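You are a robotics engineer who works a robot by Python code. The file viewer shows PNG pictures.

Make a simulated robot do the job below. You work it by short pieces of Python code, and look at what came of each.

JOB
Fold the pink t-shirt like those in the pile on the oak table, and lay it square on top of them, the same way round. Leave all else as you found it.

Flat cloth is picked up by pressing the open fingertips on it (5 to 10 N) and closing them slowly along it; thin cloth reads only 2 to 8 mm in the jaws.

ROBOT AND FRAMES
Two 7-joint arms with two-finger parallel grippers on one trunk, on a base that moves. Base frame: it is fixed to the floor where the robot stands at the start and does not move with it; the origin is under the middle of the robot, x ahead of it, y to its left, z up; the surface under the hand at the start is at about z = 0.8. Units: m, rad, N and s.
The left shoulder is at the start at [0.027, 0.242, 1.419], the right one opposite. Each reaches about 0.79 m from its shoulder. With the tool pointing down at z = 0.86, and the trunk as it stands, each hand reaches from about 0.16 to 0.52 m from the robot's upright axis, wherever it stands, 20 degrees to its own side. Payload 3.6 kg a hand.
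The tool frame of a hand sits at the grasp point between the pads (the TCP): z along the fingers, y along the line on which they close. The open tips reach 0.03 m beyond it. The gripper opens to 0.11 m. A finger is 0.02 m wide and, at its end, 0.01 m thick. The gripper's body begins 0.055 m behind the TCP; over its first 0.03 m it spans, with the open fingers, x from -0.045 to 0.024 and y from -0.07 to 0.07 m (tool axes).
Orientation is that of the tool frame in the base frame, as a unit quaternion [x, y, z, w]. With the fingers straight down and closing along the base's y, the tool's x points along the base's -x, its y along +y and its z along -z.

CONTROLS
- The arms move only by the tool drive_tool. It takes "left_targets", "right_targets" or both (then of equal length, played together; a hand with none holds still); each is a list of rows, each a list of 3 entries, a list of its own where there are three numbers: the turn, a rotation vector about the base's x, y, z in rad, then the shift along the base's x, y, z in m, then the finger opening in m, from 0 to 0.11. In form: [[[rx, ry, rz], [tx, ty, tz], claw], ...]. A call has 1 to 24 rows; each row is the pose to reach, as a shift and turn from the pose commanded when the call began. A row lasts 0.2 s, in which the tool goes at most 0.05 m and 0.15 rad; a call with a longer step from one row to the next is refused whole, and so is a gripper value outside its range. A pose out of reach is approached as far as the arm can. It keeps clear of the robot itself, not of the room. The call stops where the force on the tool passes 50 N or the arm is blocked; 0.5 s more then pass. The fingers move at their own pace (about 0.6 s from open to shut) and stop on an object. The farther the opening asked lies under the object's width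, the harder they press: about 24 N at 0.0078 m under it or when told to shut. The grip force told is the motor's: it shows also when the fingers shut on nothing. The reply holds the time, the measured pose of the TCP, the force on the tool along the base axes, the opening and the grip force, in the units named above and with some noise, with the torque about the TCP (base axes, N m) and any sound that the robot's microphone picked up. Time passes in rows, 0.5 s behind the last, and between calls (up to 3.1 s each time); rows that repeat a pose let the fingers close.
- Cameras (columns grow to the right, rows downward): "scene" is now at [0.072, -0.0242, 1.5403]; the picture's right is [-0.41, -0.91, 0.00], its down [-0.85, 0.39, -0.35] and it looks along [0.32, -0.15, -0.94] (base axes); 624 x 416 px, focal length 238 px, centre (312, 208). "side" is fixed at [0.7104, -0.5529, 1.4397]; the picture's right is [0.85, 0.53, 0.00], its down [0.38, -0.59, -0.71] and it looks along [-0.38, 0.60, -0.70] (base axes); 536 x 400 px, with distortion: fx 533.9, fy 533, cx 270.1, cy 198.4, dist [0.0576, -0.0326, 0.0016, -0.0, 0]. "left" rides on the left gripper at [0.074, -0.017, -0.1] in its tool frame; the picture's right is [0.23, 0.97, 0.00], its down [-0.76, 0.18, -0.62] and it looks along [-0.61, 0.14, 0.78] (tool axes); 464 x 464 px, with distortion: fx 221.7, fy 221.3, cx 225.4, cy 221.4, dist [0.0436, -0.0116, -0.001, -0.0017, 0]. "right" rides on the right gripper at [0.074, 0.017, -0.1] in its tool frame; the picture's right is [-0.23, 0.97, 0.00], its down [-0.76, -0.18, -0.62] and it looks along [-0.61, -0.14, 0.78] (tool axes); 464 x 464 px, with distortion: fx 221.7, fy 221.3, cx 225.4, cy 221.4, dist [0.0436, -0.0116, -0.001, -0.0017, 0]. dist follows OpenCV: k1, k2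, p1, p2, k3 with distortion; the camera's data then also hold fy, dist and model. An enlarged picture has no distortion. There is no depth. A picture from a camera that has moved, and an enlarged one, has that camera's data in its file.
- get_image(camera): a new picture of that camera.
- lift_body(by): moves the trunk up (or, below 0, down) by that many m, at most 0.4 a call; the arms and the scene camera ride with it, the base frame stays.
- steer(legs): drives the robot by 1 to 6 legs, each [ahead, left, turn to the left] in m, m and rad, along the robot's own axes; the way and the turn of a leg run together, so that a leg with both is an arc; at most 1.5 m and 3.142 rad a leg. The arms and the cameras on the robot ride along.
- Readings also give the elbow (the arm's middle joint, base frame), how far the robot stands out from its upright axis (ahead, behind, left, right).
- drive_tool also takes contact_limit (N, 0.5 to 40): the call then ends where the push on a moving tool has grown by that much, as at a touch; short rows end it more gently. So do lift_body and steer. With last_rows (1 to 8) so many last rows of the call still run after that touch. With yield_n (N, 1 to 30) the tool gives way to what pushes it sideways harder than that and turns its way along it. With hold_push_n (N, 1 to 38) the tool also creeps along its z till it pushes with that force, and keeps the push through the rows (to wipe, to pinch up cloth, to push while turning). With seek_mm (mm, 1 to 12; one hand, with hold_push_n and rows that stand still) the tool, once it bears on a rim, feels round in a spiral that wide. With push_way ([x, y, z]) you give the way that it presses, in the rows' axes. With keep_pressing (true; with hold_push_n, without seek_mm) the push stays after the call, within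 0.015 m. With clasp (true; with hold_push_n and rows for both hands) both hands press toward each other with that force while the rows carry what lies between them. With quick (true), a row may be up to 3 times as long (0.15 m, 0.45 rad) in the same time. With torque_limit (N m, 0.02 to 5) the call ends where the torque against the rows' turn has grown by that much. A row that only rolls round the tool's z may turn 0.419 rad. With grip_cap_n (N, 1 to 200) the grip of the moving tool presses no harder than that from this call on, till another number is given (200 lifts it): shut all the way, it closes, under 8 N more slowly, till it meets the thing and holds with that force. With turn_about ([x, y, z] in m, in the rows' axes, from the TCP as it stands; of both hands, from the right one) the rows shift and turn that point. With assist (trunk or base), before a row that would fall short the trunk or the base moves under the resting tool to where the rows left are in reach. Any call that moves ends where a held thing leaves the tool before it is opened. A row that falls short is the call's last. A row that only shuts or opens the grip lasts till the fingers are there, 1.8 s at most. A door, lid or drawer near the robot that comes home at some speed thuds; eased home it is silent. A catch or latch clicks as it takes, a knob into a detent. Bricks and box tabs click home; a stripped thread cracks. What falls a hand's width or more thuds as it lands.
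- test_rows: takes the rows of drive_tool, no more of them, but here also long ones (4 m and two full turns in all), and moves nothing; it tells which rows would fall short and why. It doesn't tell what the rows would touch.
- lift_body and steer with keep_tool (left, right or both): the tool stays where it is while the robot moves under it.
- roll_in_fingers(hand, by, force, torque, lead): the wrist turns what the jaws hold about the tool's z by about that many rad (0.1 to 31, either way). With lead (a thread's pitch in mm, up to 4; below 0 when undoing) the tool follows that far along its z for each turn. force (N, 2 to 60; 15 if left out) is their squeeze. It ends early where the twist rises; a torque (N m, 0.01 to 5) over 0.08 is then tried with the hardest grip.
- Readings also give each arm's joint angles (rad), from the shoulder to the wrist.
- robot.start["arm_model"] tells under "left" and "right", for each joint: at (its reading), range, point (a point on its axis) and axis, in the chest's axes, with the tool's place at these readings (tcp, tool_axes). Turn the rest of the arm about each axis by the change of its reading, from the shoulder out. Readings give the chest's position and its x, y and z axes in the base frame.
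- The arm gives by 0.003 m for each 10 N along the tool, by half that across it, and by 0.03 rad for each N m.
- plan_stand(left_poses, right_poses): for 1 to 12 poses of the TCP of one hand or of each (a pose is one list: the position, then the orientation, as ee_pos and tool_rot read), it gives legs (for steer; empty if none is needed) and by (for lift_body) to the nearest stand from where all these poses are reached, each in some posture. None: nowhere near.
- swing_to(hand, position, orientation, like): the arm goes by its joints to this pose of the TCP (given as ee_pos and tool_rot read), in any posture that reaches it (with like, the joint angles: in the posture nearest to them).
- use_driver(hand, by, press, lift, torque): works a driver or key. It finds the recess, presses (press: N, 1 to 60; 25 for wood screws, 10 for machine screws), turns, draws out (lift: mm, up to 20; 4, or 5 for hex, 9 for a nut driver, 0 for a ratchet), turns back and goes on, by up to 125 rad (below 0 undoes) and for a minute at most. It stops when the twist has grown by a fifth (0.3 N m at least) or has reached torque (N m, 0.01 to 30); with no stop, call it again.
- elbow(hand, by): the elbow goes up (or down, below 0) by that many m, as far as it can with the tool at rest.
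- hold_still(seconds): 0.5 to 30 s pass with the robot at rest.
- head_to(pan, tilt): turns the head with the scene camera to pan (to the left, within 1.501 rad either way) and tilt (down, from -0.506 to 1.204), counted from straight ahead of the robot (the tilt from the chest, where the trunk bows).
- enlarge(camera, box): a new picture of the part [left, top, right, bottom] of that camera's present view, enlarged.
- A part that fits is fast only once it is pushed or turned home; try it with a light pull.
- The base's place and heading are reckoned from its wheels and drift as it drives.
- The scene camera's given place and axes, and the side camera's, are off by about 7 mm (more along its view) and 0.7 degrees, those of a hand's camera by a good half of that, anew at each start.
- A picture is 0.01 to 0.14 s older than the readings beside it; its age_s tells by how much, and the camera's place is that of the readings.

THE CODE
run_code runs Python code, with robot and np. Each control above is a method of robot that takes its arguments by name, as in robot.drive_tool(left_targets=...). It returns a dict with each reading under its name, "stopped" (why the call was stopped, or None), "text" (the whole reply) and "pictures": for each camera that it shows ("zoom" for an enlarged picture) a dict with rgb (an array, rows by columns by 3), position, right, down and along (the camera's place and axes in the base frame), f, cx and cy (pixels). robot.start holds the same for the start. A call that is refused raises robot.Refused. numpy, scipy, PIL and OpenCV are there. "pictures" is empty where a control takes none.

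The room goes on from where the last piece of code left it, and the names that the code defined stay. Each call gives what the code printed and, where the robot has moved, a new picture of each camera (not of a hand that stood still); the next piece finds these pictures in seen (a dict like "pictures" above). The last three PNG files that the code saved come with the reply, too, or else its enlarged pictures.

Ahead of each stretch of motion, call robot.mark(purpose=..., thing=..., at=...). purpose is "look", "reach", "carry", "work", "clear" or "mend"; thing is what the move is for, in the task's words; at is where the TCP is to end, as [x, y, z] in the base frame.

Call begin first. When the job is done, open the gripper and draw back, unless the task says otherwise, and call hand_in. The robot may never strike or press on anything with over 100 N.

Request:
begin()

```text
The code runs in /workdir/runs/start0.
time: 0.0
left_ee_pos: [0.3964, 0.1105, 0.9784]
left_tool_rot: [-0.002, 1.0, 0.003, -0.002]
left_force: [0.0, 0.0, 0.0]
left_ft_torque: [0.0, 0.0, 0.0]
left_finger_gap: 0.1099
left_grasp_force: 0.1
left_joint angles: [0.255, -0.098, -0.318, 1.574, 0.831, -2.314, 1.18]
left_elbow: [0.126, 0.2019, 1.1241]
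right_ee_pos: [0.4615, -0.3671, 1.0435]
right_tool_rot: [-0.002, 1.0, -0.004, 0.003]
right_force: [0.0, 0.0, 0.0]
right_ft_torque: [0.0, 0.0, 0.0]
right_finger_gap: 0.1099
right_grasp_force: 0.1
right_joint angles: [0.696, 0.82, -0.78, 1.456, 1.602, -1.885, 1.004]
right_elbow: [0.186, -0.456, 1.254]
trunk travel left (down, up): [-0.532, 0.231]
robot x, y, heading: [-0.0006, 0.001, 0.002]
stands out: [0.52, 0.27, 0.3, 0.53]
chest position: [0.0071, -0.0001, 1.4185]
chest axes: [[0.9998, 0.0, -0.0192], [0.0, 1.0, 0.0002], [0.0192, -0.0002, 0.9998]]
head pan, tilt: [-0.428, 1.211]
at 0 s; pictures: scene, right, left, side
```

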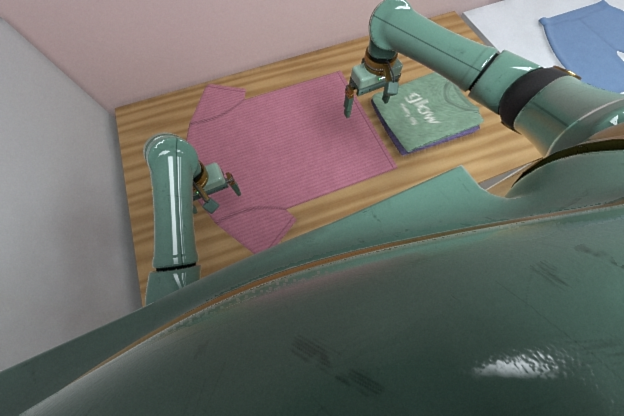

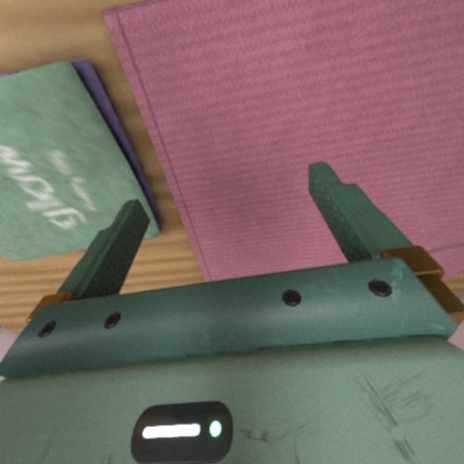

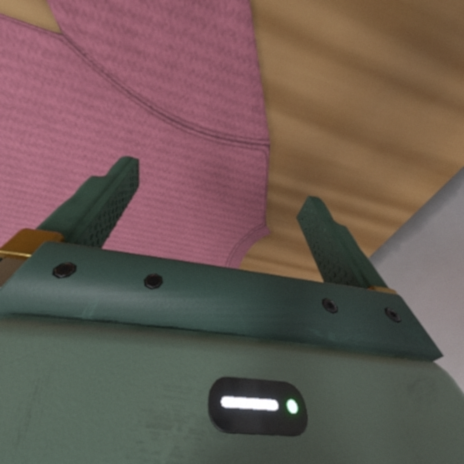

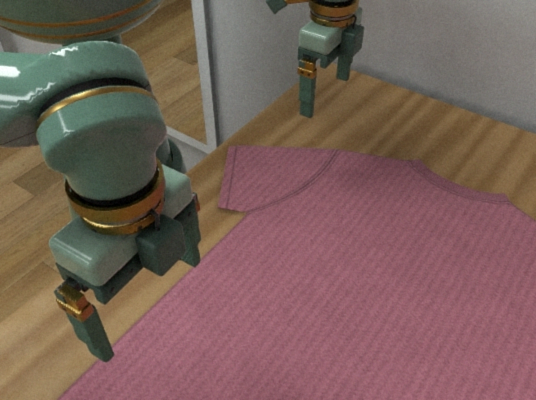

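```python
from PIL import Image
import cv2, json
print(robot.start.keys())
for k,v in robot.start['pictures'].items():
    print(k,{a:b for a,b in v.items() if a!='rgb'})
a=robot.enlarge(camera='scene',box=[350,50,510,170])
b=robot.enlarge(camera='scene',box=[150,50,410,260])
Image.fromarray(a['pictures']['zoom']['rgb']).save('a.png')
Image.fromarray(b['pictures']['zoom']['rgb']).save('b.png')
print({k:v for k,v in a['pictures']['zoom'].items() if k!='rgb'}, a['pictures']['zoom']['rgb'].shape)
print(robot.start['arm_model'])
```

```text
dict_keys(['stopped', 'text', 'time', 'left_ee_pos', 'left_tool_rot', 'left_force', 'left_ft_torque', 'left_finger_gap', 'left_grasp_force', 'left_joint angles', 'left_elbow', 'right_ee_pos', 'right_tool_rot', 'right_force', 'right_ft_torque', 'right_finger_gap', 'right_grasp_force', 'right_joint angles', 'right_elbow', 'trunk travel left (down, up)', 'robot x, y, heading', 'stands out', 'chest position', 'chest axes', 'head pan, tilt', 'pictures', 'arm_model'])
scene {'position': array([ 0.072 , -0.0242,  1.5403]), 'right': array([-0.414 , -0.9103,  0.    ]), 'down': array([-0.8523,  0.3877, -0.351 ]), 'along': array([ 0.3195, -0.1453, -0.9364]), 'f': 238.5, 'cx': 312.0, 'cy': 208.0, 'age_s': 0.036}
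right {'position': array([ 0.3861, -0.3491,  1.1429]), 'right': array([ 0.2246,  0.9744, -0.0066]), 'down': array([ 0.7594, -0.1707,  0.6278]), 'along': array([ 0.6107, -0.1461, -0.7784]), 'f': 221.7, 'cx': 225.4, 'cy': 221.4, 'fy': 221.3, 'dist': array([ 0.0436, -0.0116, -0.001 , -0.0017,  0.    ]), 'model': 'radial', 'age_s': 0.035}
left {'position': array([0.3234, 0.0932, 1.078 ]), 'right': array([-0.2306,  0.9731,  0.005 ]), 'down': array([0.7635, 0.1776, 0.6209]), 'along': array([ 0.6032,  0.147 , -0.7839]), 'f': 221.7, 'cx': 225.4, 'cy': 221.4, 'fy': 221.3, 'dist': array([ 0.0436, -0.0116, -0.001 , -0.0017,  0.    ]), 'model': 'radial', 'age_s': 0.024}
side {'position': array([ 0.7104, -0.5529,  1.4397]), 'right': array([0.8452, 0.5344, 0.    ]), 'down': array([ 0.3763, -0.595 , -0.7102]), 'along': array([-0.3796,  0.6003, -0.704 ]), 'f': 533.9, 'cx': 270.1, 'cy': 198.4, 'fy': 533.0, 'dist': array([ 0.0576, -0.0326,  0.0016, -0.    ,  0.    ]), 'model': 'radial', 'age_s': 0.025}
{'position': array([ 0.072 , -0.0242,  1.5403]), 'right': array([-0.414 , -0.9103,  0.    ]), 'down': array([-0.8523,  0.3877, -0.351 ]), 'along': array([ 0.3195, -0.1453, -0.9364]), 'f': 826.8, 'cx': -97.1, 'cy': 547.7, 'age_s': 0.036} (416, 624, 3)
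{'left': {'at': [0.25395, -0.09756, -0.31765, 1.57429, 0.8299, -2.315, 1.18037], 'range': [[-1.15192, 2.96706], [-0.40143, 2.56563], [-2.56563, 2.56563], [0.03491, 2.51327], [-2.86234, 2.86234], [-2.86234, 2.86234], [-3.00197, 3.00197]], 'point': [[0.0195, 0.1739, 0.0002], [0.0195, 0.2419, 0.0002], [0.0429, 0.2328, -0.0899], [0.1242, 0.2024, -0.2925], [0.2155, 0.171, -0.2955], [0.3939, 0.1101, -0.2422], [0.3949, 0.1104, -0.2972]], 'axis': [[0.0, -1.0, 0.0002], [0.9678, 0.0, 0.2516], [-0.2504, 0.0975, 0.9632], [-0.3256, -0.9454, 0.011], [-0.9108, 0.3105, -0.2719], [-0.8079, -0.3342, 0.4853], [-0.0168, -0.0041, 0.9999]], 'slides': [False, False, False, False, False, False, False], 'tcp': [0.3971, 0.1109, -0.4322], 'tool_axes': [[-0.9999, -0.0033, -0.0168], [-0.0033, 1.0, 0.004], [0.0168, 0.0041, -0.9999]]}, 'right': {'at': [0.69691, 0.82048, -0.78051, 1.4556, 1.60204, -1.88426, 1.00356], 'range': [[-1.15192, 2.96706], [-0.40143, 2.56563], [-2.56563, 2.56563], [0.03491, 2.51327], [-2.86234, 2.86234], [-2.86234, 2.86234], [-3.00197, 3.00197]], 'point': [[0.0195, -0.1735, 0.0003], [0.0195, -0.2415, 0.0003], [0.0605, -0.31, -0.0486], [0.1816, -0.4558, -0.161], [0.2761, -0.4424, -0.1762], [0.4562, -0.3655, -0.176], [0.4576, -0.3659, -0.2309]], 'axis': [[0.0, -1.0, 0.0002], [-0.7666, -0.0001, -0.6421], [0.4378, -0.7316, -0.5226], [0.2056, -0.4844, 0.8504], [0.9197, 0.3925, 0.0012], [0.7438, -0.4673, -0.4779], [0.0253, -0.0078, -0.9997]], 'slides': [False, False, False, False, False, False, False], 'tcp': [0.461, -0.367, -0.3659], 'tool_axes': [[-0.9997, -0.0026, -0.0253], [-0.0024, 1.0, -0.0079], [0.0253, -0.0078, -0.9997]]}}
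at 0 s; pictures: a.png, b.png
```

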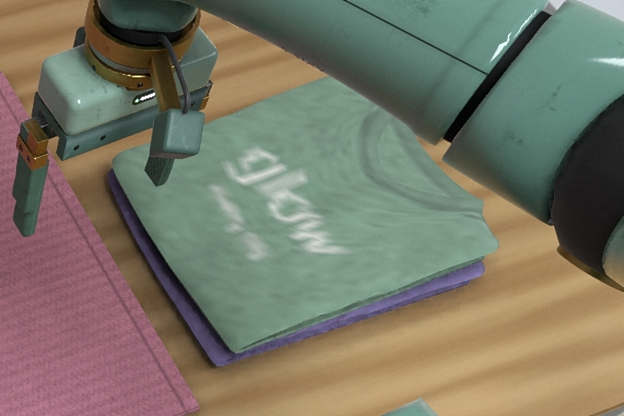

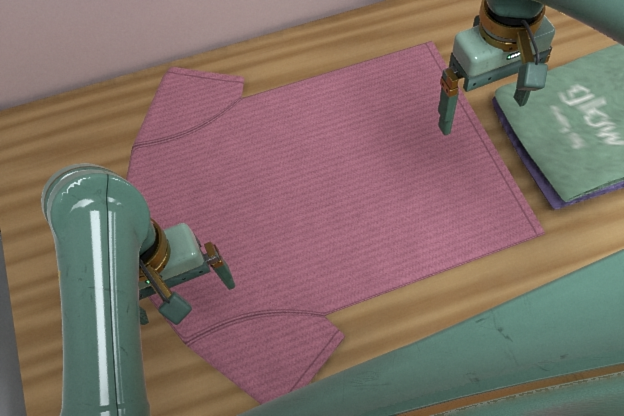

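```python
def proj(c,P):
    P=np.asarray(P,float); d=P-c['position']
    x=d@c['right']; y=d@c['down']; z=d@c['along']
    x=x/z; y=y/z
    if 'dist' in c:
        k1,k2,p1,p2,k3=c['dist']; r2=x*x+y*y; g=1+k1*r2+k2*r2**2+k3*r2**3
        x,y=x*g+2*p1*x*y+p2*(r2+2*x*x), y*g+p1*(r2+2*y*y)+2*p2*x*y
    u=c['cx']+c['f']*x; v=c['cy']+c.get('fy',c['f'])*y
    return np.stack([np.where(z>0,u,-1e4),v],-1)
def ray(c,u,v):
    if 'dist' in c:
        K=np.array([[c['f'],0,c['cx']],[0,c.get('fy',c['f']),c['cy']],[0,0,1]])
        x,y=cv2.undistortPoints(np.array([[[u,v]]],float),K,np.array(c['dist']))[0,0]
    else: x,y=(u-c['cx'])/c['f'],(v-c['cy'])/c['f']
    d=c['along']+x*c['right']+y*c['down']; return d/np.linalg.norm(d)
def onz(c,u,v,z):
    d=ray(c,u,v); return c['position']+d*(z-c['position'][2])/d[2]
def tri(obs):
    A=np.zeros((3,3));b=np.zeros(3)
    for c,u,v in obs:
        d=ray(c,u,v);M=np.eye(3)-np.outer(d,d);A+=M;b+=M@c['position']
    p=np.linalg.solve(A,b)
    return p,[round(float(np.linalg.norm(np.cross(ray(c,u,v),p-c['position']))),4) for c,u,v in obs]
def ortho(c,z,xr=(0.1,0.95),yr=(-0.9,0.4),res=0.001,grid=0.1):
    xs=np.arange(xr[1],xr[0],-res); ys=np.arange(yr[1],yr[0],-res)
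    X,Y=np.meshgrid(xs,ys,indexing='ij'); P=np.stack([X,Y,np.full_like(X,z)],-1)
    uv=proj(c,P).astype(np.float32)
    im=cv2.remap(c['rgb'],uv[...,0],uv[...,1],cv2.INTER_CUBIC)
    if 'dist' in c:
        d=P-c['position']; cs=(d@c['along'])/np.linalg.norm(d,axis=-1); im[cs<0.5]=0
    im=np.ascontiguousarray(im)
    if grid:
        ov=im.copy()
        for x in np.arange(np.ceil(xr[0]/grid)*grid,xr[1],grid):
            r=int(round((xr[1]-x)/res)); cv2.line(ov,(0,r),(im.shape[1],r),(255,255,0),1); cv2.putText(im,'%.2f'%x,(2,r-2),0,0.4,(255,255,255),1);cv2.putText(ov,'%.2f'%x,(2,r-2),0,0.4,(255,255,255),1)
        for y in np.arange(np.ceil(yr[0]/grid)*grid,yr[1],grid):
            q=int(round((yr[1]-y)/res)); cv2.line(ov,(q,0),(q,im.shape[0]),(255,255,0),1); cv2.putText(im,'%.2f'%y,(q+2,12),0,0.4,(255,255,255),1);cv2.putText(ov,'%.2f'%y,(q+2,12),0,0.4,(255,255,255),1)
        im=cv2.addWeighted(im,0.7,ov,0.3,0)
    return im
def save(n,im): Image.fromarray(im).save(n)
P0=robot.start['pictures']
print('armpit',tri([(P0['side'],246,212),(P0['left'],62,33)]))
print('shoulder',tri([(P0['side'],340,151),(P0['left'],269,145)]))
zb=b['pictures']['zoom']; za=a['pictures']['zoom']
print('armpit',tri([(P0['side'],246,212),(P0['left'],62,33),(zb,327,314)]))
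print('hem corner',tri([(P0['right'],105,12),(zb,544,232)]))
print('sleeve',tri([(P0['side'],219,208),(zb,345,336)]))
save('a.png',ortho(P0['scene'],0.8))
save('b.png',ortho(P0['side'],0.8))
save('c.png',ortho(P0['right'],0.8))
```

```text
armpit (array([ 0.3515309 , -0.05532441,  0.800371  ]), [0.0026, 0.0026])
shoulder (array([0.40711602, 0.17130807, 0.79751231]), [0.0003, 0.0003])
armpit (array([ 0.35335088, -0.05923473,  0.80229062]), [0.0028, 0.0056, 0.0057])
hem corner (array([ 0.33715469, -0.47235389,  0.80913598]), [0.0004, 0.0004])
sleeve (array([ 0.30772013, -0.07605549,  0.8041333 ]), [0.0007, 0.0007])
at 0 s; pictures: a.png, b.png, c.png
```

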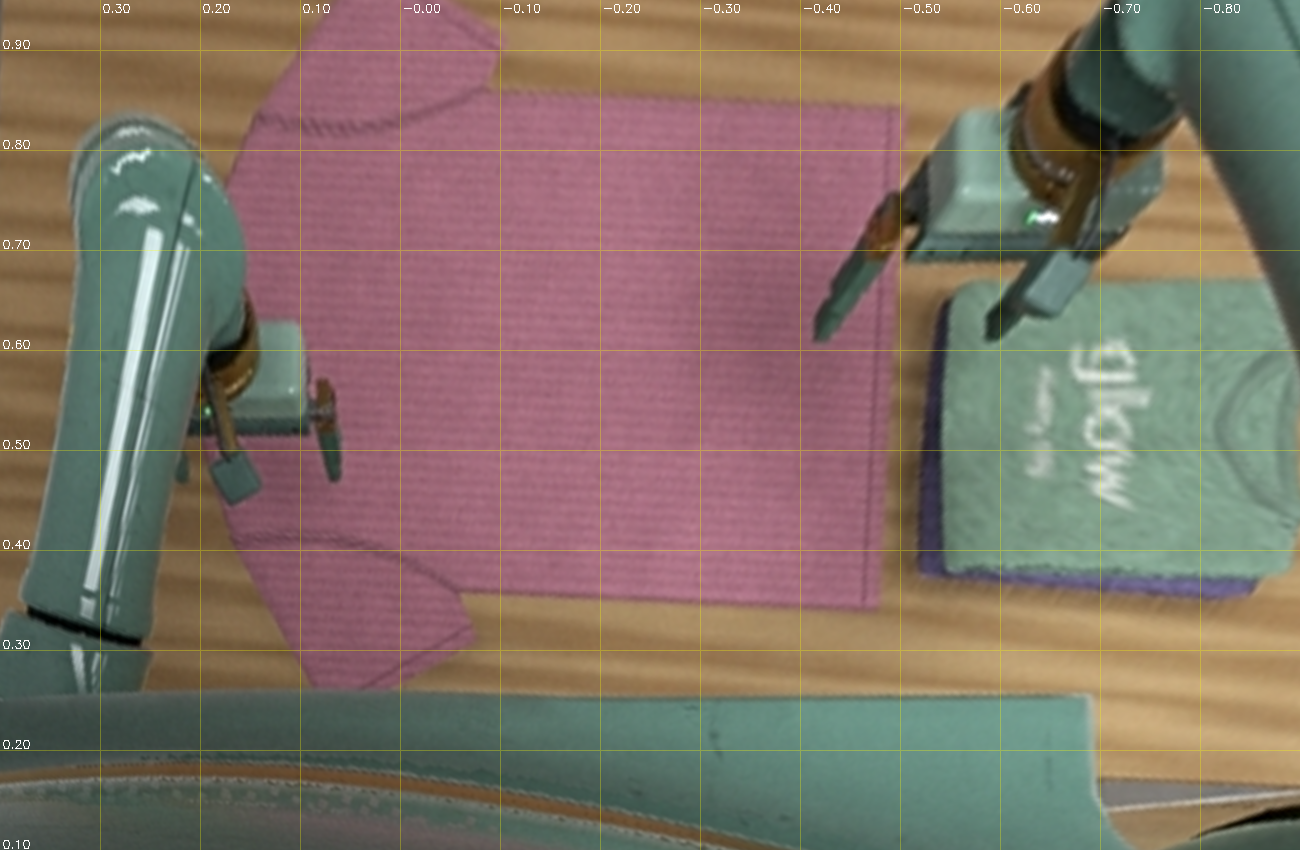

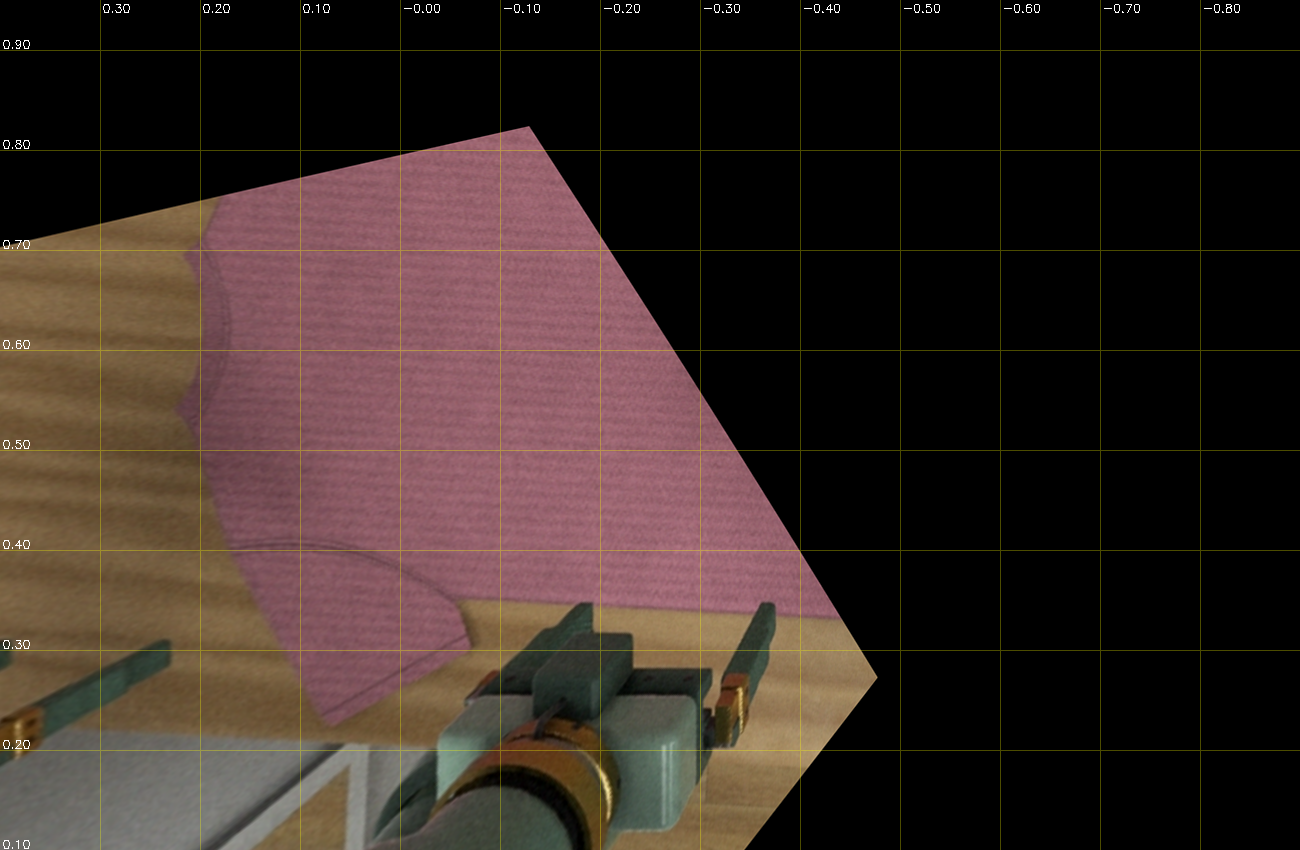

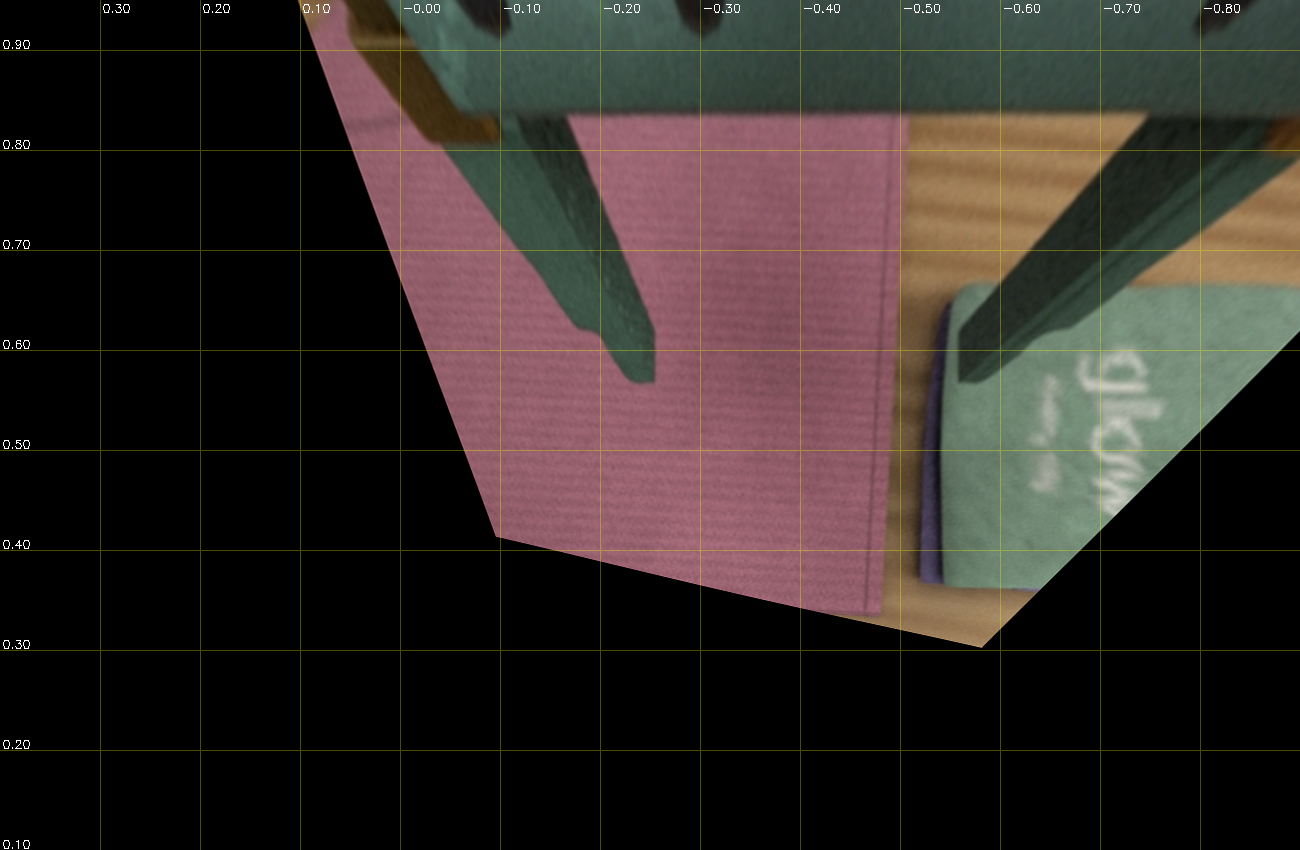

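```python
r1=robot.enlarge(camera='side',box=[390,130,536,240])['pictures']['zoom']
r2=robot.enlarge(camera='scene',box=[390,100,494,170])['pictures']['zoom']
r3=robot.enlarge(camera='right',box=[0,40,200,280])['pictures']['zoom']
save('a.png',r1['rgb']);save('b.png',r2['rgb']);save('c.png',r3['rgb'])
D=[0,1,0,0]
for x in [0.6,0.7,0.8,0.85,0.9,0.95]:
    r=robot.plan_stand(left_poses=[[x,0.1,0.83]+D],right_poses=[[x,-0.45,0.83]+D])
    print(x,{k:v for k,v in r.items() if k!='pictures'})
```

```text
0.6 {'stopped': None, 'text': 'legs: []\nby: -0.5', 'legs': [], 'by': -0.5}
0.7 {'stopped': None, 'text': 'legs: [[0.075, -0.15, 0.0]]\nby: -0.3', 'legs': [[0.075, -0.15, 0.0]], 'by': -0.3}
0.8 {'stopped': None, 'text': 'legs: None\nby: None', 'legs': None, 'by': None}
0.85 {'stopped': None, 'text': 'legs: None\nby: None', 'legs': None, 'by': None}
0.9 {'stopped': None, 'text': 'legs: None\nby: None', 'legs': None, 'by': None}
0.95 {'stopped': None, 'text': 'legs: None\nby: None', 'legs': None, 'by': None}
at 0 s; pictures: scene, side, a.png, b.png, c.png
```

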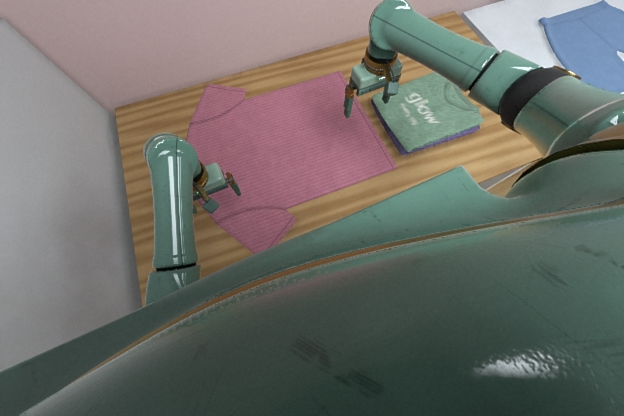

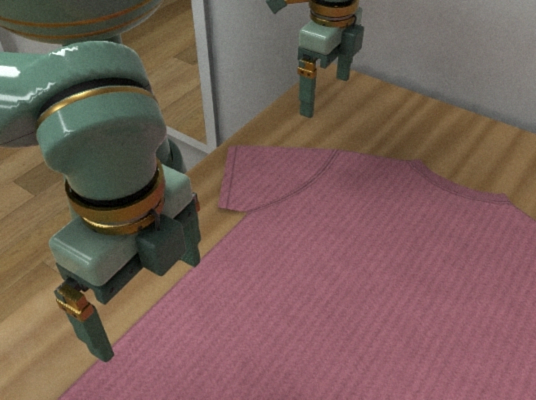

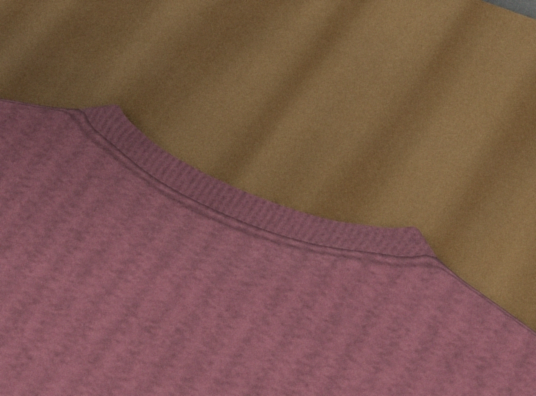

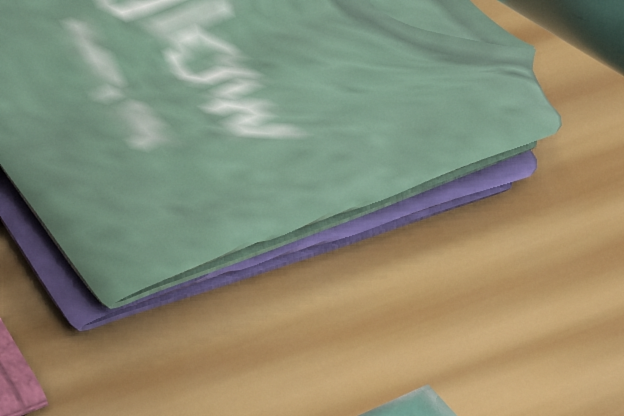

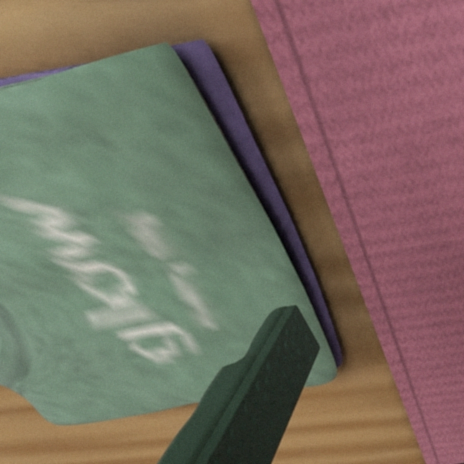

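```python
from scipy.spatial.transform import Rotation as Rot
R0=Rot.from_quat([0,1,0,0])
def ori(tilt=0,yaw=0,roll=0):
    return Rot.from_euler('z',yaw,degrees=True)*Rot.from_euler('y',-tilt,degrees=True)*Rot.from_euler('z',roll,degrees=True)*R0
for t in [0,15,30,45]:
  for x in [0.7,0.75,0.8,0.85,0.9,0.95]:
    q=list(ori(t).as_quat())
    r=robot.plan_stand(left_poses=[[x,0.1,0.83]+q],right_poses=[[x,-0.42,0.83]+q])
    print(t,x,r['legs'],r['by'])
for x in [0.6,0.7,0.8]:
    r=robot.test_rows(left_targets=[[[0,0,0],[x-0.396,0.1,-0.15],0.1]])
    print(r['text'])
```

```text
0 0.7 [[0.075, -0.15, 0.0]] -0.3
0 0.75 None None
0 0.8 None None
0 0.85 None None
0 0.9 None None
0 0.95 None None
15 0.7 [[0.075, -0.15, 0.0]] -0.3
15 0.75 [[0.075, -0.15, 0.0]] -0.3
15 0.8 None None
15 0.85 None None
15 0.9 None None
15 0.95 None None
30 0.7 [[0.075, 0.0, 0.0]] -0.3
30 0.75 [[0.075, -0.15, 0.0]] -0.3
30 0.8 [] -0.5
30 0.85 None None
30 0.9 None None
30 0.95 None None
45 0.7 [] -0.4
45 0.75 [] -0.5
45 0.8 [] -0.5
45 0.85 [] -0.5
45 0.9 None None
45 0.95 None None
left hand would fall short: row 1 (row 1: the arm is stretched; short by 0.108 m and 0.0 rad; the last pose is in reach with the trunk moved by -0.25 m; with assist the robot looks for a place from which the rows are in reach)
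left hand would fall short: row 1 (row 1: the arm is stretched; short by 0.195 m and 0.0 rad; the last pose is in reach with the trunk moved by -0.45 m; with assist the robot looks for a place from which the rows are in reach)
left hand would fall short: row 1 (row 1: the arm is stretched; short by 0.287 m and 0.0 rad; no clear posture reaches the last pose from here; it does with the base 0.2 m ahead and 0.0 to the left and the trunk moved by -0.3; with assist the robot looks for a place from which the rows are in reach)
at 0 s; pictures: scene, side
```

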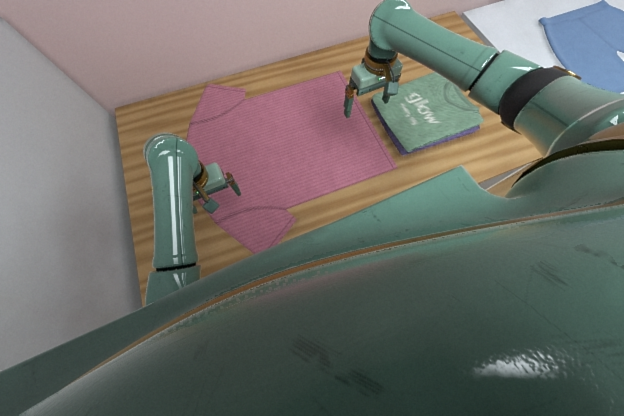

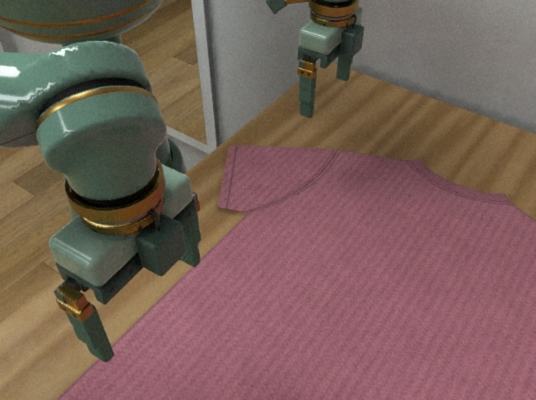

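```python
print('pile green near-left', tri([(r2,109,306),(r3,168,44)]))
print('pile purple near-left', tri([(r2,79,329),(r3,206,41)]))
print('hem corner', tri([(r2,47,408),(P0['right'],105,12)]))
print('w tip', tri([(r2,300,134),(r3,3,199)]))
for n,uv in dict(g_nl=(232,352),g_nr=(497,247),g_fl=(112,160),col=(483,207)).items():
    print(n,[onz(za,*uv,z).round(3) for z in (0.83,0.84,0.85)])
for n,uv in dict(hem_n=(544,232),hem_f=(431,42),pit_n=(327,314),pit_f=(240,98),cuffF_lo=(244,77),cuffF_up=(169,67),sh_f=(133,146),sh_n=(184,344),cuffN_lo=(345,336)).items():
    print(n,onz(zb,*uv,0.802).round(3))
for n,uv in dict(pit_n=(246,212),cuffN_lo=(219,208),cuffN_up=(229,145),sh_n=(340,151)).items():
    print('side',n,onz(P0['side'],*uv,0.802).round(3))
for n,uv in dict(neck_n=(76,109),neck_f=(437,258),cn=(117,106),cf=(415,227)).items():
    print('side',n,onz(r1,*uv,0.802).round(3))
save('a.png',ortho(za,0.835,xr=(0.28,0.72),yr=(-0.92,-0.42),res=0.0006,grid=0.05))
save('b.png',ortho(r3,0.835,xr=(0.28,0.72),yr=(-0.92,-0.42),res=0.0006,grid=0.05))
save('c.png',ortho(P0['scene'],0.80,xr=(0.0,1.3),yr=(-1.5,0.7),res=0.002,grid=0.1))
```

```text
pile green near-left (array([ 0.36748238, -0.52707585,  0.83014154]), [0.0009, 0.0009])
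pile purple near-left (array([ 0.36998566, -0.51580327,  0.80897712]), [0.0, 0.0])
hem corner (array([ 0.3354291 , -0.47666625,  0.79799922]), [0.0002, 0.0002])
w tip (array([ 0.42008132, -0.69213408,  0.84048432]), [0.0007, 0.0007])
g_nl [array([ 0.369, -0.523,  0.83 ]), array([ 0.365, -0.516,  0.84 ]), array([ 0.36 , -0.509,  0.85 ])]
g_nr [array([ 0.364, -0.85 ,  0.83 ]), array([ 0.359, -0.839,  0.84 ]), array([ 0.355, -0.827,  0.85 ])]
g_fl [array([ 0.637, -0.537,  0.83 ]), array([ 0.63, -0.53,  0.84]), array([ 0.622, -0.523,  0.85 ])]
col [array([ 0.413, -0.871,  0.83 ]), array([ 0.408, -0.859,  0.84 ]), array([ 0.404, -0.847,  0.85 ])]
hem_n [ 0.34  -0.476  0.802]
hem_f [ 0.835 -0.501  0.802]
pit_n [ 0.356 -0.065  0.802]
pit_f [ 0.857 -0.082  0.802]
cuffF_lo [ 0.907 -0.107  0.802]
cuffF_up [0.997 0.025 0.802]
sh_f [0.829 0.144 0.802]
sh_n [0.404 0.167 0.802]
cuffN_lo [ 0.308 -0.077  0.802]
side pit_n [ 0.35  -0.057  0.802]
side cuffN_lo [ 0.307 -0.074  0.802]
side cuffN_up [0.224 0.071 0.802]
side sh_n [0.409 0.167 0.802]
side neck_n [0.527 0.209 0.802]
side neck_f [0.71  0.199 0.802]
side cn [0.543 0.222 0.802]
side cf [0.696 0.214 0.802]
at 0 s; pictures: a.png, b.png, c.png
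```

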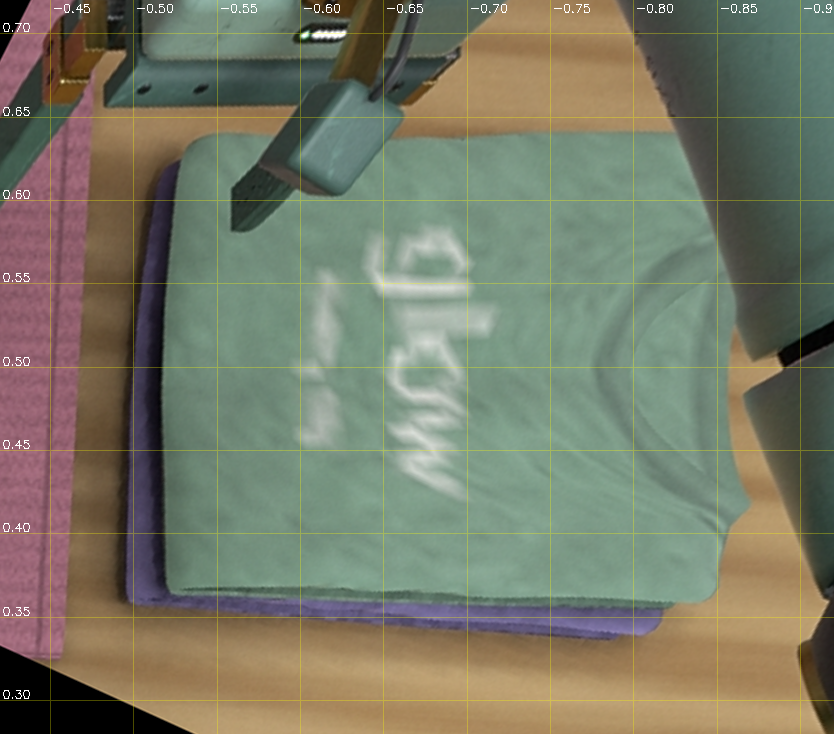

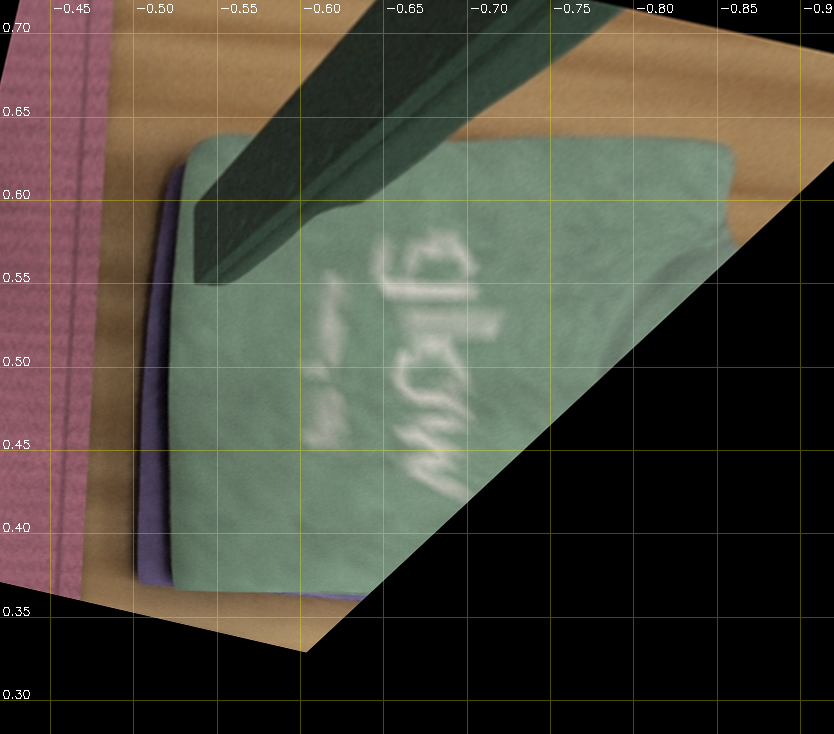

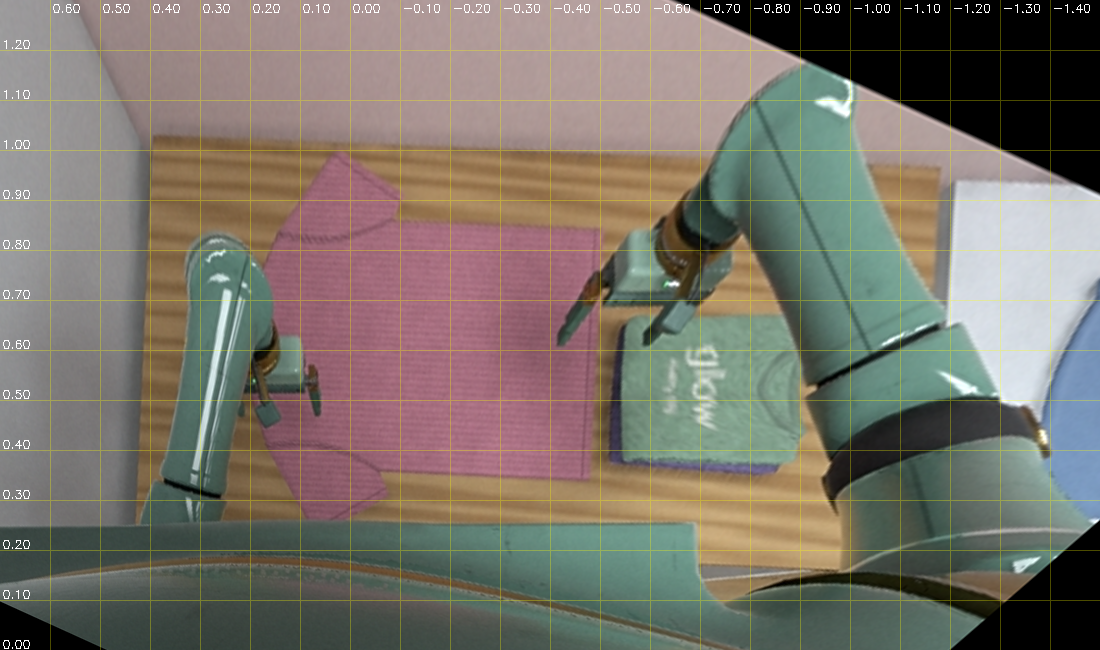

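```python
import re
s=robot.start
def cur(h): return np.array(S[h+'_ee_pos']),Rot.from_quat(S[h+'_tool_rot'])
S=s
p,R=cur('left')
for t in [0,30]:
  for x in np.arange(0.52,0.90,0.03):
    rv=(ori(t)*R.inv()).as_rotvec()
    r=robot.test_rows(left_targets=[[list(rv),list(np.array([x,0.24,0.83])-p),0.1]])
    print(t,round(x,2),r['text'][30:230])
c=P0['side']
for uv in [(0,30),(60,40),(100,33),(140,20),(160,2),(0,10),(100,5)]:
    d=ray(c,*uv); 
    k=(0.08-c['position'][0])/d[0]; print(uv,(c['position']+k*d).round(3))
```

```text
0 0.52 w 1 (row 1: the arm is stretched; short by 0.038 m and 0.0 rad; the last pose is in reach with the trunk moved by -0.15 m; with assist the robot looks for a place from which the rows are in reach)
0 0.55 w 1 (row 1: the arm is stretched; short by 0.064 m and 0.0 rad; the last pose is in reach with the trunk moved by -0.15 m; with assist the robot looks for a place from which the rows are in reach)
0 0.58 w 1 (row 1: the arm is stretched; short by 0.091 m and 0.0 rad; the last pose is in reach with the trunk moved by -0.2 m; with assist the robot looks for a place from which the rows are in reach)
0 0.61 w 1 (row 1: the arm is stretched; short by 0.117 m and 0.0 rad; the last pose is in reach with the trunk moved by -0.25 m; with assist the robot looks for a place from which the rows are in reach)
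0 0.64 w 1 (row 1: the arm is stretched; short by 0.144 m and 0.0 rad; the last pose is in reach with the trunk moved by -0.3 m; with assist the robot looks for a place from which the rows are in reach)
0 0.67 w 1 (row 1: the arm is stretched; short by 0.172 m and 0.0 rad; the last pose is in reach with the trunk moved by -0.35 m; with assist the robot looks for a place from which the rows are in reach)
0 0.7 w 1 (row 1: the arm is stretched; short by 0.197 m and 0.0 rad; the last pose is in reach with the trunk moved by -0.4 m; with assist the robot looks for a place from which the rows are in reach)
0 0.73 w 1 (row 1: the arm is stretched; short by 0.224 m and 0.0 rad; the last pose is in reach with the trunk moved by -0.5 m; with assist the robot looks for a place from which the rows are in reach)
0 0.76 w 1 (row 1: the arm is stretched; short by 0.251 m and 0.0 rad; the last pose is in reach with the trunk moved by -0.45 m; with assist the robot looks for a place from which the rows are in reach)
0 0.79 w 1 (row 1: the arm is stretched; short by 0.279 m and 0.0 rad; no clear posture reaches the last pose from here; it does with the base 0.2 m ahead and 0.0 to the left and the trunk moved by -0.3; wit
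0 0.82 w 1 (row 1: the arm is stretched; short by 0.306 m and 0.0 rad; no clear posture reaches the last pose from here; it does with the base 0.2 m ahead and 0.0 to the left and the trunk moved by -0.3; wit
0 0.85 w 1 (row 1: the arm is stretched; short by 0.334 m and 0.0 rad; no clear posture reaches the last pose from here; it does with the base 0.2 m ahead and 0.0 to the left and the trunk moved by -0.3; wit
0 0.88 w 1 (row 1: the arm is stretched; short by 0.362 m and 0.0 rad; no clear posture reaches the last pose from here; it does with the base 0.3 m ahead and 0.0 to the left and the trunk moved by -0.3; wit
30 0.52 
30 0.55 
30 0.58 w 1 (row 1: the arm is stretched; short by 0.028 m and 0.052 rad; the last pose is in reach with the trunk moved by -0.1 m; with assist the robot looks for a place from which the rows are in reach)
30 0.61 w 1 (row 1: the arm is stretched; short by 0.058 m and 0.105 rad; the last pose is in reach with the trunk moved by -0.15 m; with assist the robot looks for a place from which the rows are in reach)
30 0.64 w 1 (row 1: the arm is stretched; short by 0.088 m and 0.14 rad; the last pose is in reach with the trunk moved by -0.2 m; with assist the robot looks for a place from which the rows are in reach)
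30 0.67 w 1 (row 1: the arm is stretched; short by 0.118 m and 0.192 rad; the last pose is in reach with the trunk moved by -0.2 m; with assist the robot looks for a place from which the rows are in reach)
30 0.7 w 1 (row 1: the arm is stretched; short by 0.148 m and 0.209 rad; the last pose is in reach with the trunk moved by -0.25 m; with assist the robot looks for a place from which the rows are in reach)
30 0.73 w 1 (row 1: the arm is stretched; short by 0.178 m and 0.227 rad; the last pose is in reach with the trunk moved by -0.3 m; with assist the robot looks for a place from which the rows are in reach)
30 0.76 w 1 (row 1: the arm is stretched; short by 0.208 m and 0.262 rad; the last pose is in reach with the trunk moved by -0.35 m; with assist the robot looks for a place from which the rows are in reach)
30 0.79 w 1 (row 1: the arm is stretched; short by 0.239 m and 0.279 rad; the last pose is in reach with the trunk moved by -0.4 m; with assist the robot looks for a place from which the rows are in reach)
30 0.82 w 1 (row 1: the arm is stretched; short by 0.269 m and 0.297 rad; the last pose is in reach with the trunk moved by -0.5 m; with assist the robot looks for a place from which the rows are in reach)
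30 0.85 w 1 (row 1: the arm is stretched; short by 0.298 m and 0.314 rad; the last pose is in reach with the trunk moved by -0.45 m; with assist the robot looks for a place from which the rows are in reach)
30 0.88 w 1 (row 1: the arm is stretched; short by 0.329 m and 0.332 rad; the last pose is in reach with the trunk moved by -0.5 m; with assist the robot looks for a place from which the rows are in reach)
(0, 30) [ 0.08  -0.196  1.108]
(60, 40) [ 0.08  -0.116  1.059]
(100, 33) [ 0.08  -0.045  1.038]
(140, 20) [0.08  0.042 1.024]
(160, 2) [0.08  0.094 1.034]
(0, 10) [ 0.08  -0.187  1.131]
(100, 5) [ 0.08  -0.032  1.078]
at 0 s; pictures: scene, side
```

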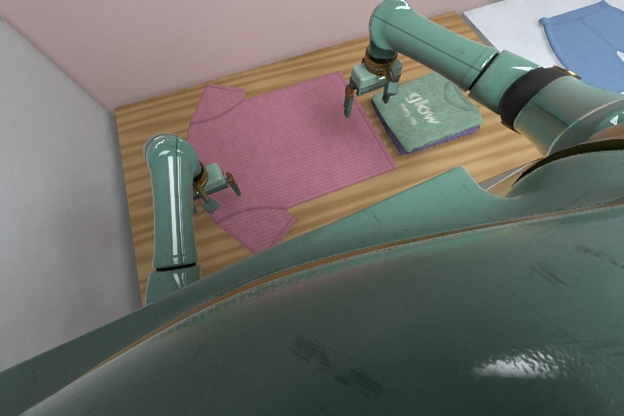

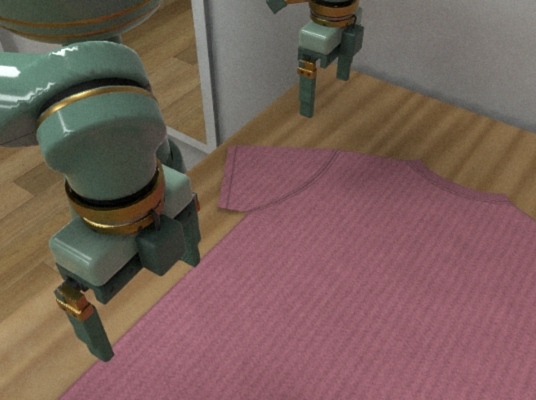

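```python
from scipy.spatial.transform import Slerp
from scipy.interpolate import PchipInterpolator
TZ=0.80
def tcp_for(tip,R):
    """TCP position so that the lowest edge of the fingertip lies at tip"""
    M=R.as_matrix(); x,z=M[:,0],M[:,2]
    s=-np.sign(x[2]) if abs(x[2])>0.05 else 0
    return np.array(tip,float)-0.03*z-0.01*s*x
def pose(tip,R): return list(tcp_for(tip,R))+list(R.as_quat())
def mid_tcp(tip,R): return np.array(tip,float)-0.03*R.as_matrix()[:,2]
L=[pose([0.264,0.042,0.802],ori(25,30)),pose([0.09,0.04,0.825],ori(25,30)),pose([0.15,0.04,0.93],ori(20,20)),pose([0.30,0.04,0.98],ori(5,0)),pose([0.44,0.04,0.92],ori(-10,-20)),pose([0.51,0.04,0.82],ori(-20,-30))]
Rr=[pose([0.356,-0.44,0.802],ori(25,0)),pose([0.20,-0.42,0.825],ori(25,0)),pose([0.23,-0.42,0.87],ori(15,0)),pose([0.30,-0.42,0.89],ori(0,0)),pose([0.40,-0.42,0.82],ori(-40,0))]
print(robot.plan_stand(left_poses=L,right_poses=Rr)['text'])
# own kinematics
AM=robot.start['arm_model']
def fk(h,q):
    m=AM[h]; T=np.eye(4); pts=[]
    for i in range(7):
        a=np.array(m['axis'][i]);a/=np.linalg.norm(a);p=np.array(m['point'][i])
        pts.append((T@np.r_[p,1])[:3])
        Rm=Rot.from_rotvec(a*(q[i]-m['at'][i])).as_matrix(); Ti=np.eye(4);Ti[:3,:3]=Rm;Ti[:3,3]=p-Rm@p; T=T@Ti
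    return (T@np.r_[m['tcp'],1])[:3],T[:3,:3]@np.array(m['tool_axes']).T,pts
for e in [0.035,0.2,0.4,1.5,2.3,2.5]:
    q=np.array(AM['left']['at']);q[3]=e; p,Rm,pts=fk('left',q); print(e,np.linalg.norm(pts[5]-pts[1]).round(3))
```

```text
legs: None
by: None
0.035 0.601
0.2 0.603
0.4 0.6
1.5 0.479
2.3 0.299
2.5 0.246
at 0 s; pictures: scene, side
```

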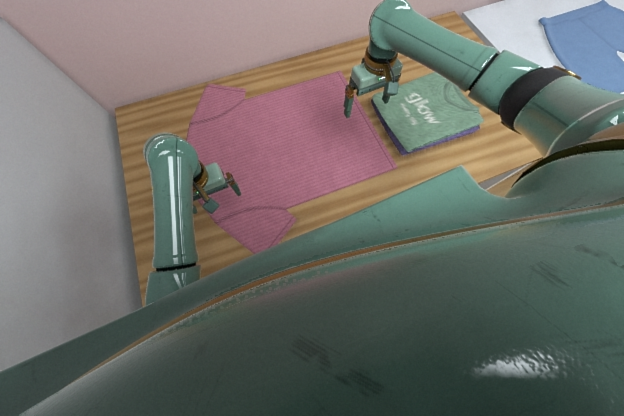

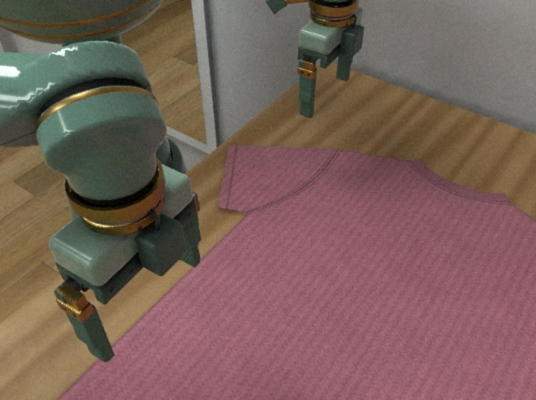

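```python
def rows_abs(h,poses,gaps=None,off=(0,0,0),ref=None):
    p,R=ref if ref else cur(h)
    out=[]
    for i,q in enumerate(poses):
        out.append([list(map(float,(Rot.from_quat(q[3:7])*R.inv()).as_rotvec())),list(map(float,np.array(q[:3])+off-p)),float(gaps[i]) if gaps is not None else 0.05])
    return out
for by in [0,-0.1,-0.15]:
  for bx,byy in [(0,-0.21),(-0.05,-0.21),(0,-0.27)]:
    off=np.array([-bx,-byy,-by])
    r=robot.test_rows(left_targets=rows_abs('left',L,off=off))
    r2_=robot.test_rows(right_targets=rows_abs('right',Rr,off=off))
    print(by,bx,byy,'\n  ',r['text'][:420],'\n  ',r2_['text'][:300])
```

```text
0 0 -0.21 
   left hand would fall short: row 6 (row 6: the arm is stretched; short by 0.053 m and 0.105 rad; the last pose is in reach with the trunk moved by -0.2 m; with assist the robot looks for a place from which the rows are in reach) 
   right hand would fall short: row 5 (row 5: the arm is stretched; short by 0.03 m and 0.157 rad; the last pose is in reach with the trunk moved by -0.15 m; with assist the robot looks for a place from which the rows are in reach)
0 -0.05 -0.21 
   left hand would fall short: row 6 (row 6: the arm is stretched; short by 0.09 m and 0.175 rad; the last pose is in reach with the trunk moved by -0.25 m; with assist the robot looks for a place from which the rows are in reach) 
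   right hand would fall short: row 5 (row 5: the arm is stretched; short by 0.049 m and 0.262 rad; the last pose is in reach with the trunk moved by -0.25 m; with assist the robot looks for a place from which the rows are in reach)
0 0 -0.27 
   left hand would fall short: row 6 (row 6: the arm is stretched; short by 0.056 m and 0.122 rad; the last pose is in reach with the trunk moved by -0.2 m; with assist the robot looks for a place from which the rows are in reach) 
   right hand would fall short: row 5 (row 5: the arm is stretched; short by 0.032 m and 0.175 rad; the last pose is in reach with the trunk moved by -0.2 m; with assist the robot looks for a place from which the rows are in reach)
-0.1 0 -0.21 
   left hand would fall short: row 3, 4, 5, 6 (row 3: joint 4 at its end (1 is at the shoulder); short by 0.069 m and 0.105 rad; the last pose is in reach with the trunk moved by -0.1 m; with assist the robot looks for a place from which the rows are in reach) 
   every row is in reach
-0.1 -0.05 -0.21 
   left hand would fall short: row 3, 4, 6 (row 3: joint 4 at its end (1 is at the shoulder); short by 0.055 m and 0.087 rad; the last pose is in reach with the trunk moved by -0.25 m; with assist the robot looks for a place from which the rows are in reach) 
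   right hand would fall short: row 5 (row 5: the arm is stretched; short by 0.022 m and 0.122 rad; the last pose is in reach with the trunk moved by -0.2 m; with assist the robot looks for a place from which the rows are in reach)
-0.1 0 -0.27 
   left hand would fall short: row 3, 4, 5, 6 (row 3: joint 4 at its end (1 is at the shoulder); short by 0.067 m and 0.105 rad; the last pose is in reach with the trunk moved by -0.1 m; with assist the robot looks for a place from which the rows are in reach) 
   right hand would fall short: row 5 (row 5: the arm is stretched; short by 0.004 m and 0.017 rad; the last pose is in reach with the trunk moved by -0.1 m; with assist the robot looks for a place from which the rows are in reach)
-0.15 0 -0.21 
   left hand would fall short: row 3, 4, 5, 6 (row 3: joint 4 at its end (1 is at the shoulder); short by 0.123 m and 0.192 rad; another posture of the arm reaches the last pose; with assist the robot looks for a place from which the rows are in reach) 
   every row is in reach
-0.15 -0.05 -0.21 
   left hand would fall short: row 3, 4, 5, 6 (row 3: joint 4 at its end (1 is at the shoulder); short by 0.119 m and 0.175 rad; the last pose is in reach with the trunk moved by -0.2 m; with assist the robot looks for a place from which the rows are in reach) 
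   right hand would fall short: row 5 (row 5: the arm is stretched; short by 0.009 m and 0.052 rad; the last pose is in reach with the trunk moved by -0.15 m; with assist the robot looks for a place from which the rows are in reach)
-0.15 0 -0.27 
   left hand would fall short: row 3, 4, 5, 6 (row 3: joint 1, 4 at its end (1 is at the shoulder); short by 0.124 m and 0.192 rad; another posture of the arm reaches the last pose; with assist the robot looks for a place from which the rows are in reach) 
   right hand would fall short: row 2, 3, 4, 5 (row 2: the arm would meet the robot's body; short by 0.01 m and 0.0 rad; another posture of the arm reaches the last pose; with assist the robot looks for a place from which the rows are in reach)
at 0 s; pictures: scene, side
```

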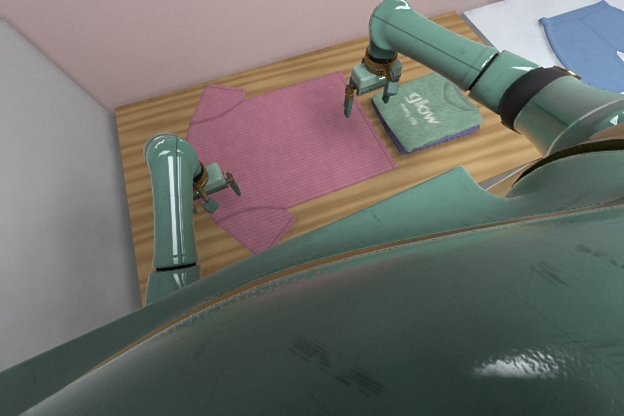

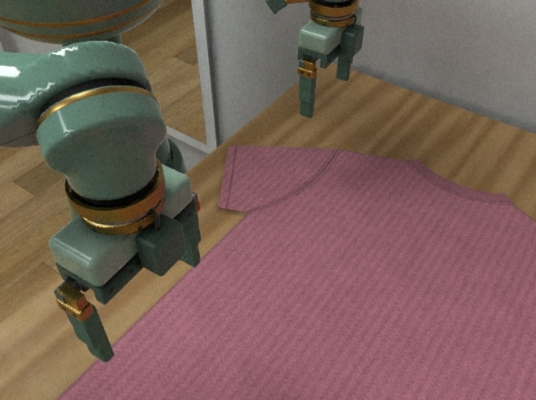

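```python
def show(r):
    global S
    S=r
    print('stopped:',r['stopped'],' t',r.get('time'))
    for h in ('left','right'):
        if h+'_ee_pos' in r:
            print(h,np.round(r[h+'_ee_pos'],4),'F',r[h+'_force'],'gap',r[h+'_finger_gap'],'grip',r[h+'_grasp_force'],'q',r[h+'_joint angles'],'elb',r[h+'_elbow'])
    extra=[l for l in r['text'].split('\n') if not re.match(r'(left|right)_|time|chest axes|head',l)]
    print(' | '.join(extra))
robot.mark(purpose='reach',thing='pink t-shirt, near sleeve and hem corner',at=[0.26,0.04,0.835])
show(robot.steer(legs=[[0,-0.21,0]]))
```

```text
stopped: None  t 3.0
left [ 0.3954 -0.099   0.9787] F [0.0, 0.3, -0.3] gap 0.1099 grip 0.1 q [0.281, -0.028, -0.396, 1.573, 0.923, -2.311, 1.26] elb [0.1319, 0.0107, 1.125]
right [ 0.4616 -0.5767  1.0439] F [-0.3, 0.0, 0.2] gap 0.1099 grip 0.0 q [0.696, 0.82, -0.78, 1.456, 1.602, -1.883, 1.004] elb [0.1861, -0.6671, 1.2539]
trunk travel left (down, up): [-0.532, 0.231] | robot x, y, heading: [-0.0007, -0.2156, -0.0] | stands out: [0.52, 0.27, 0.3, 0.53] | chest position: [0.0063, -0.2107, 1.4189]
at 3 s; pictures: scene, right, left, side
```

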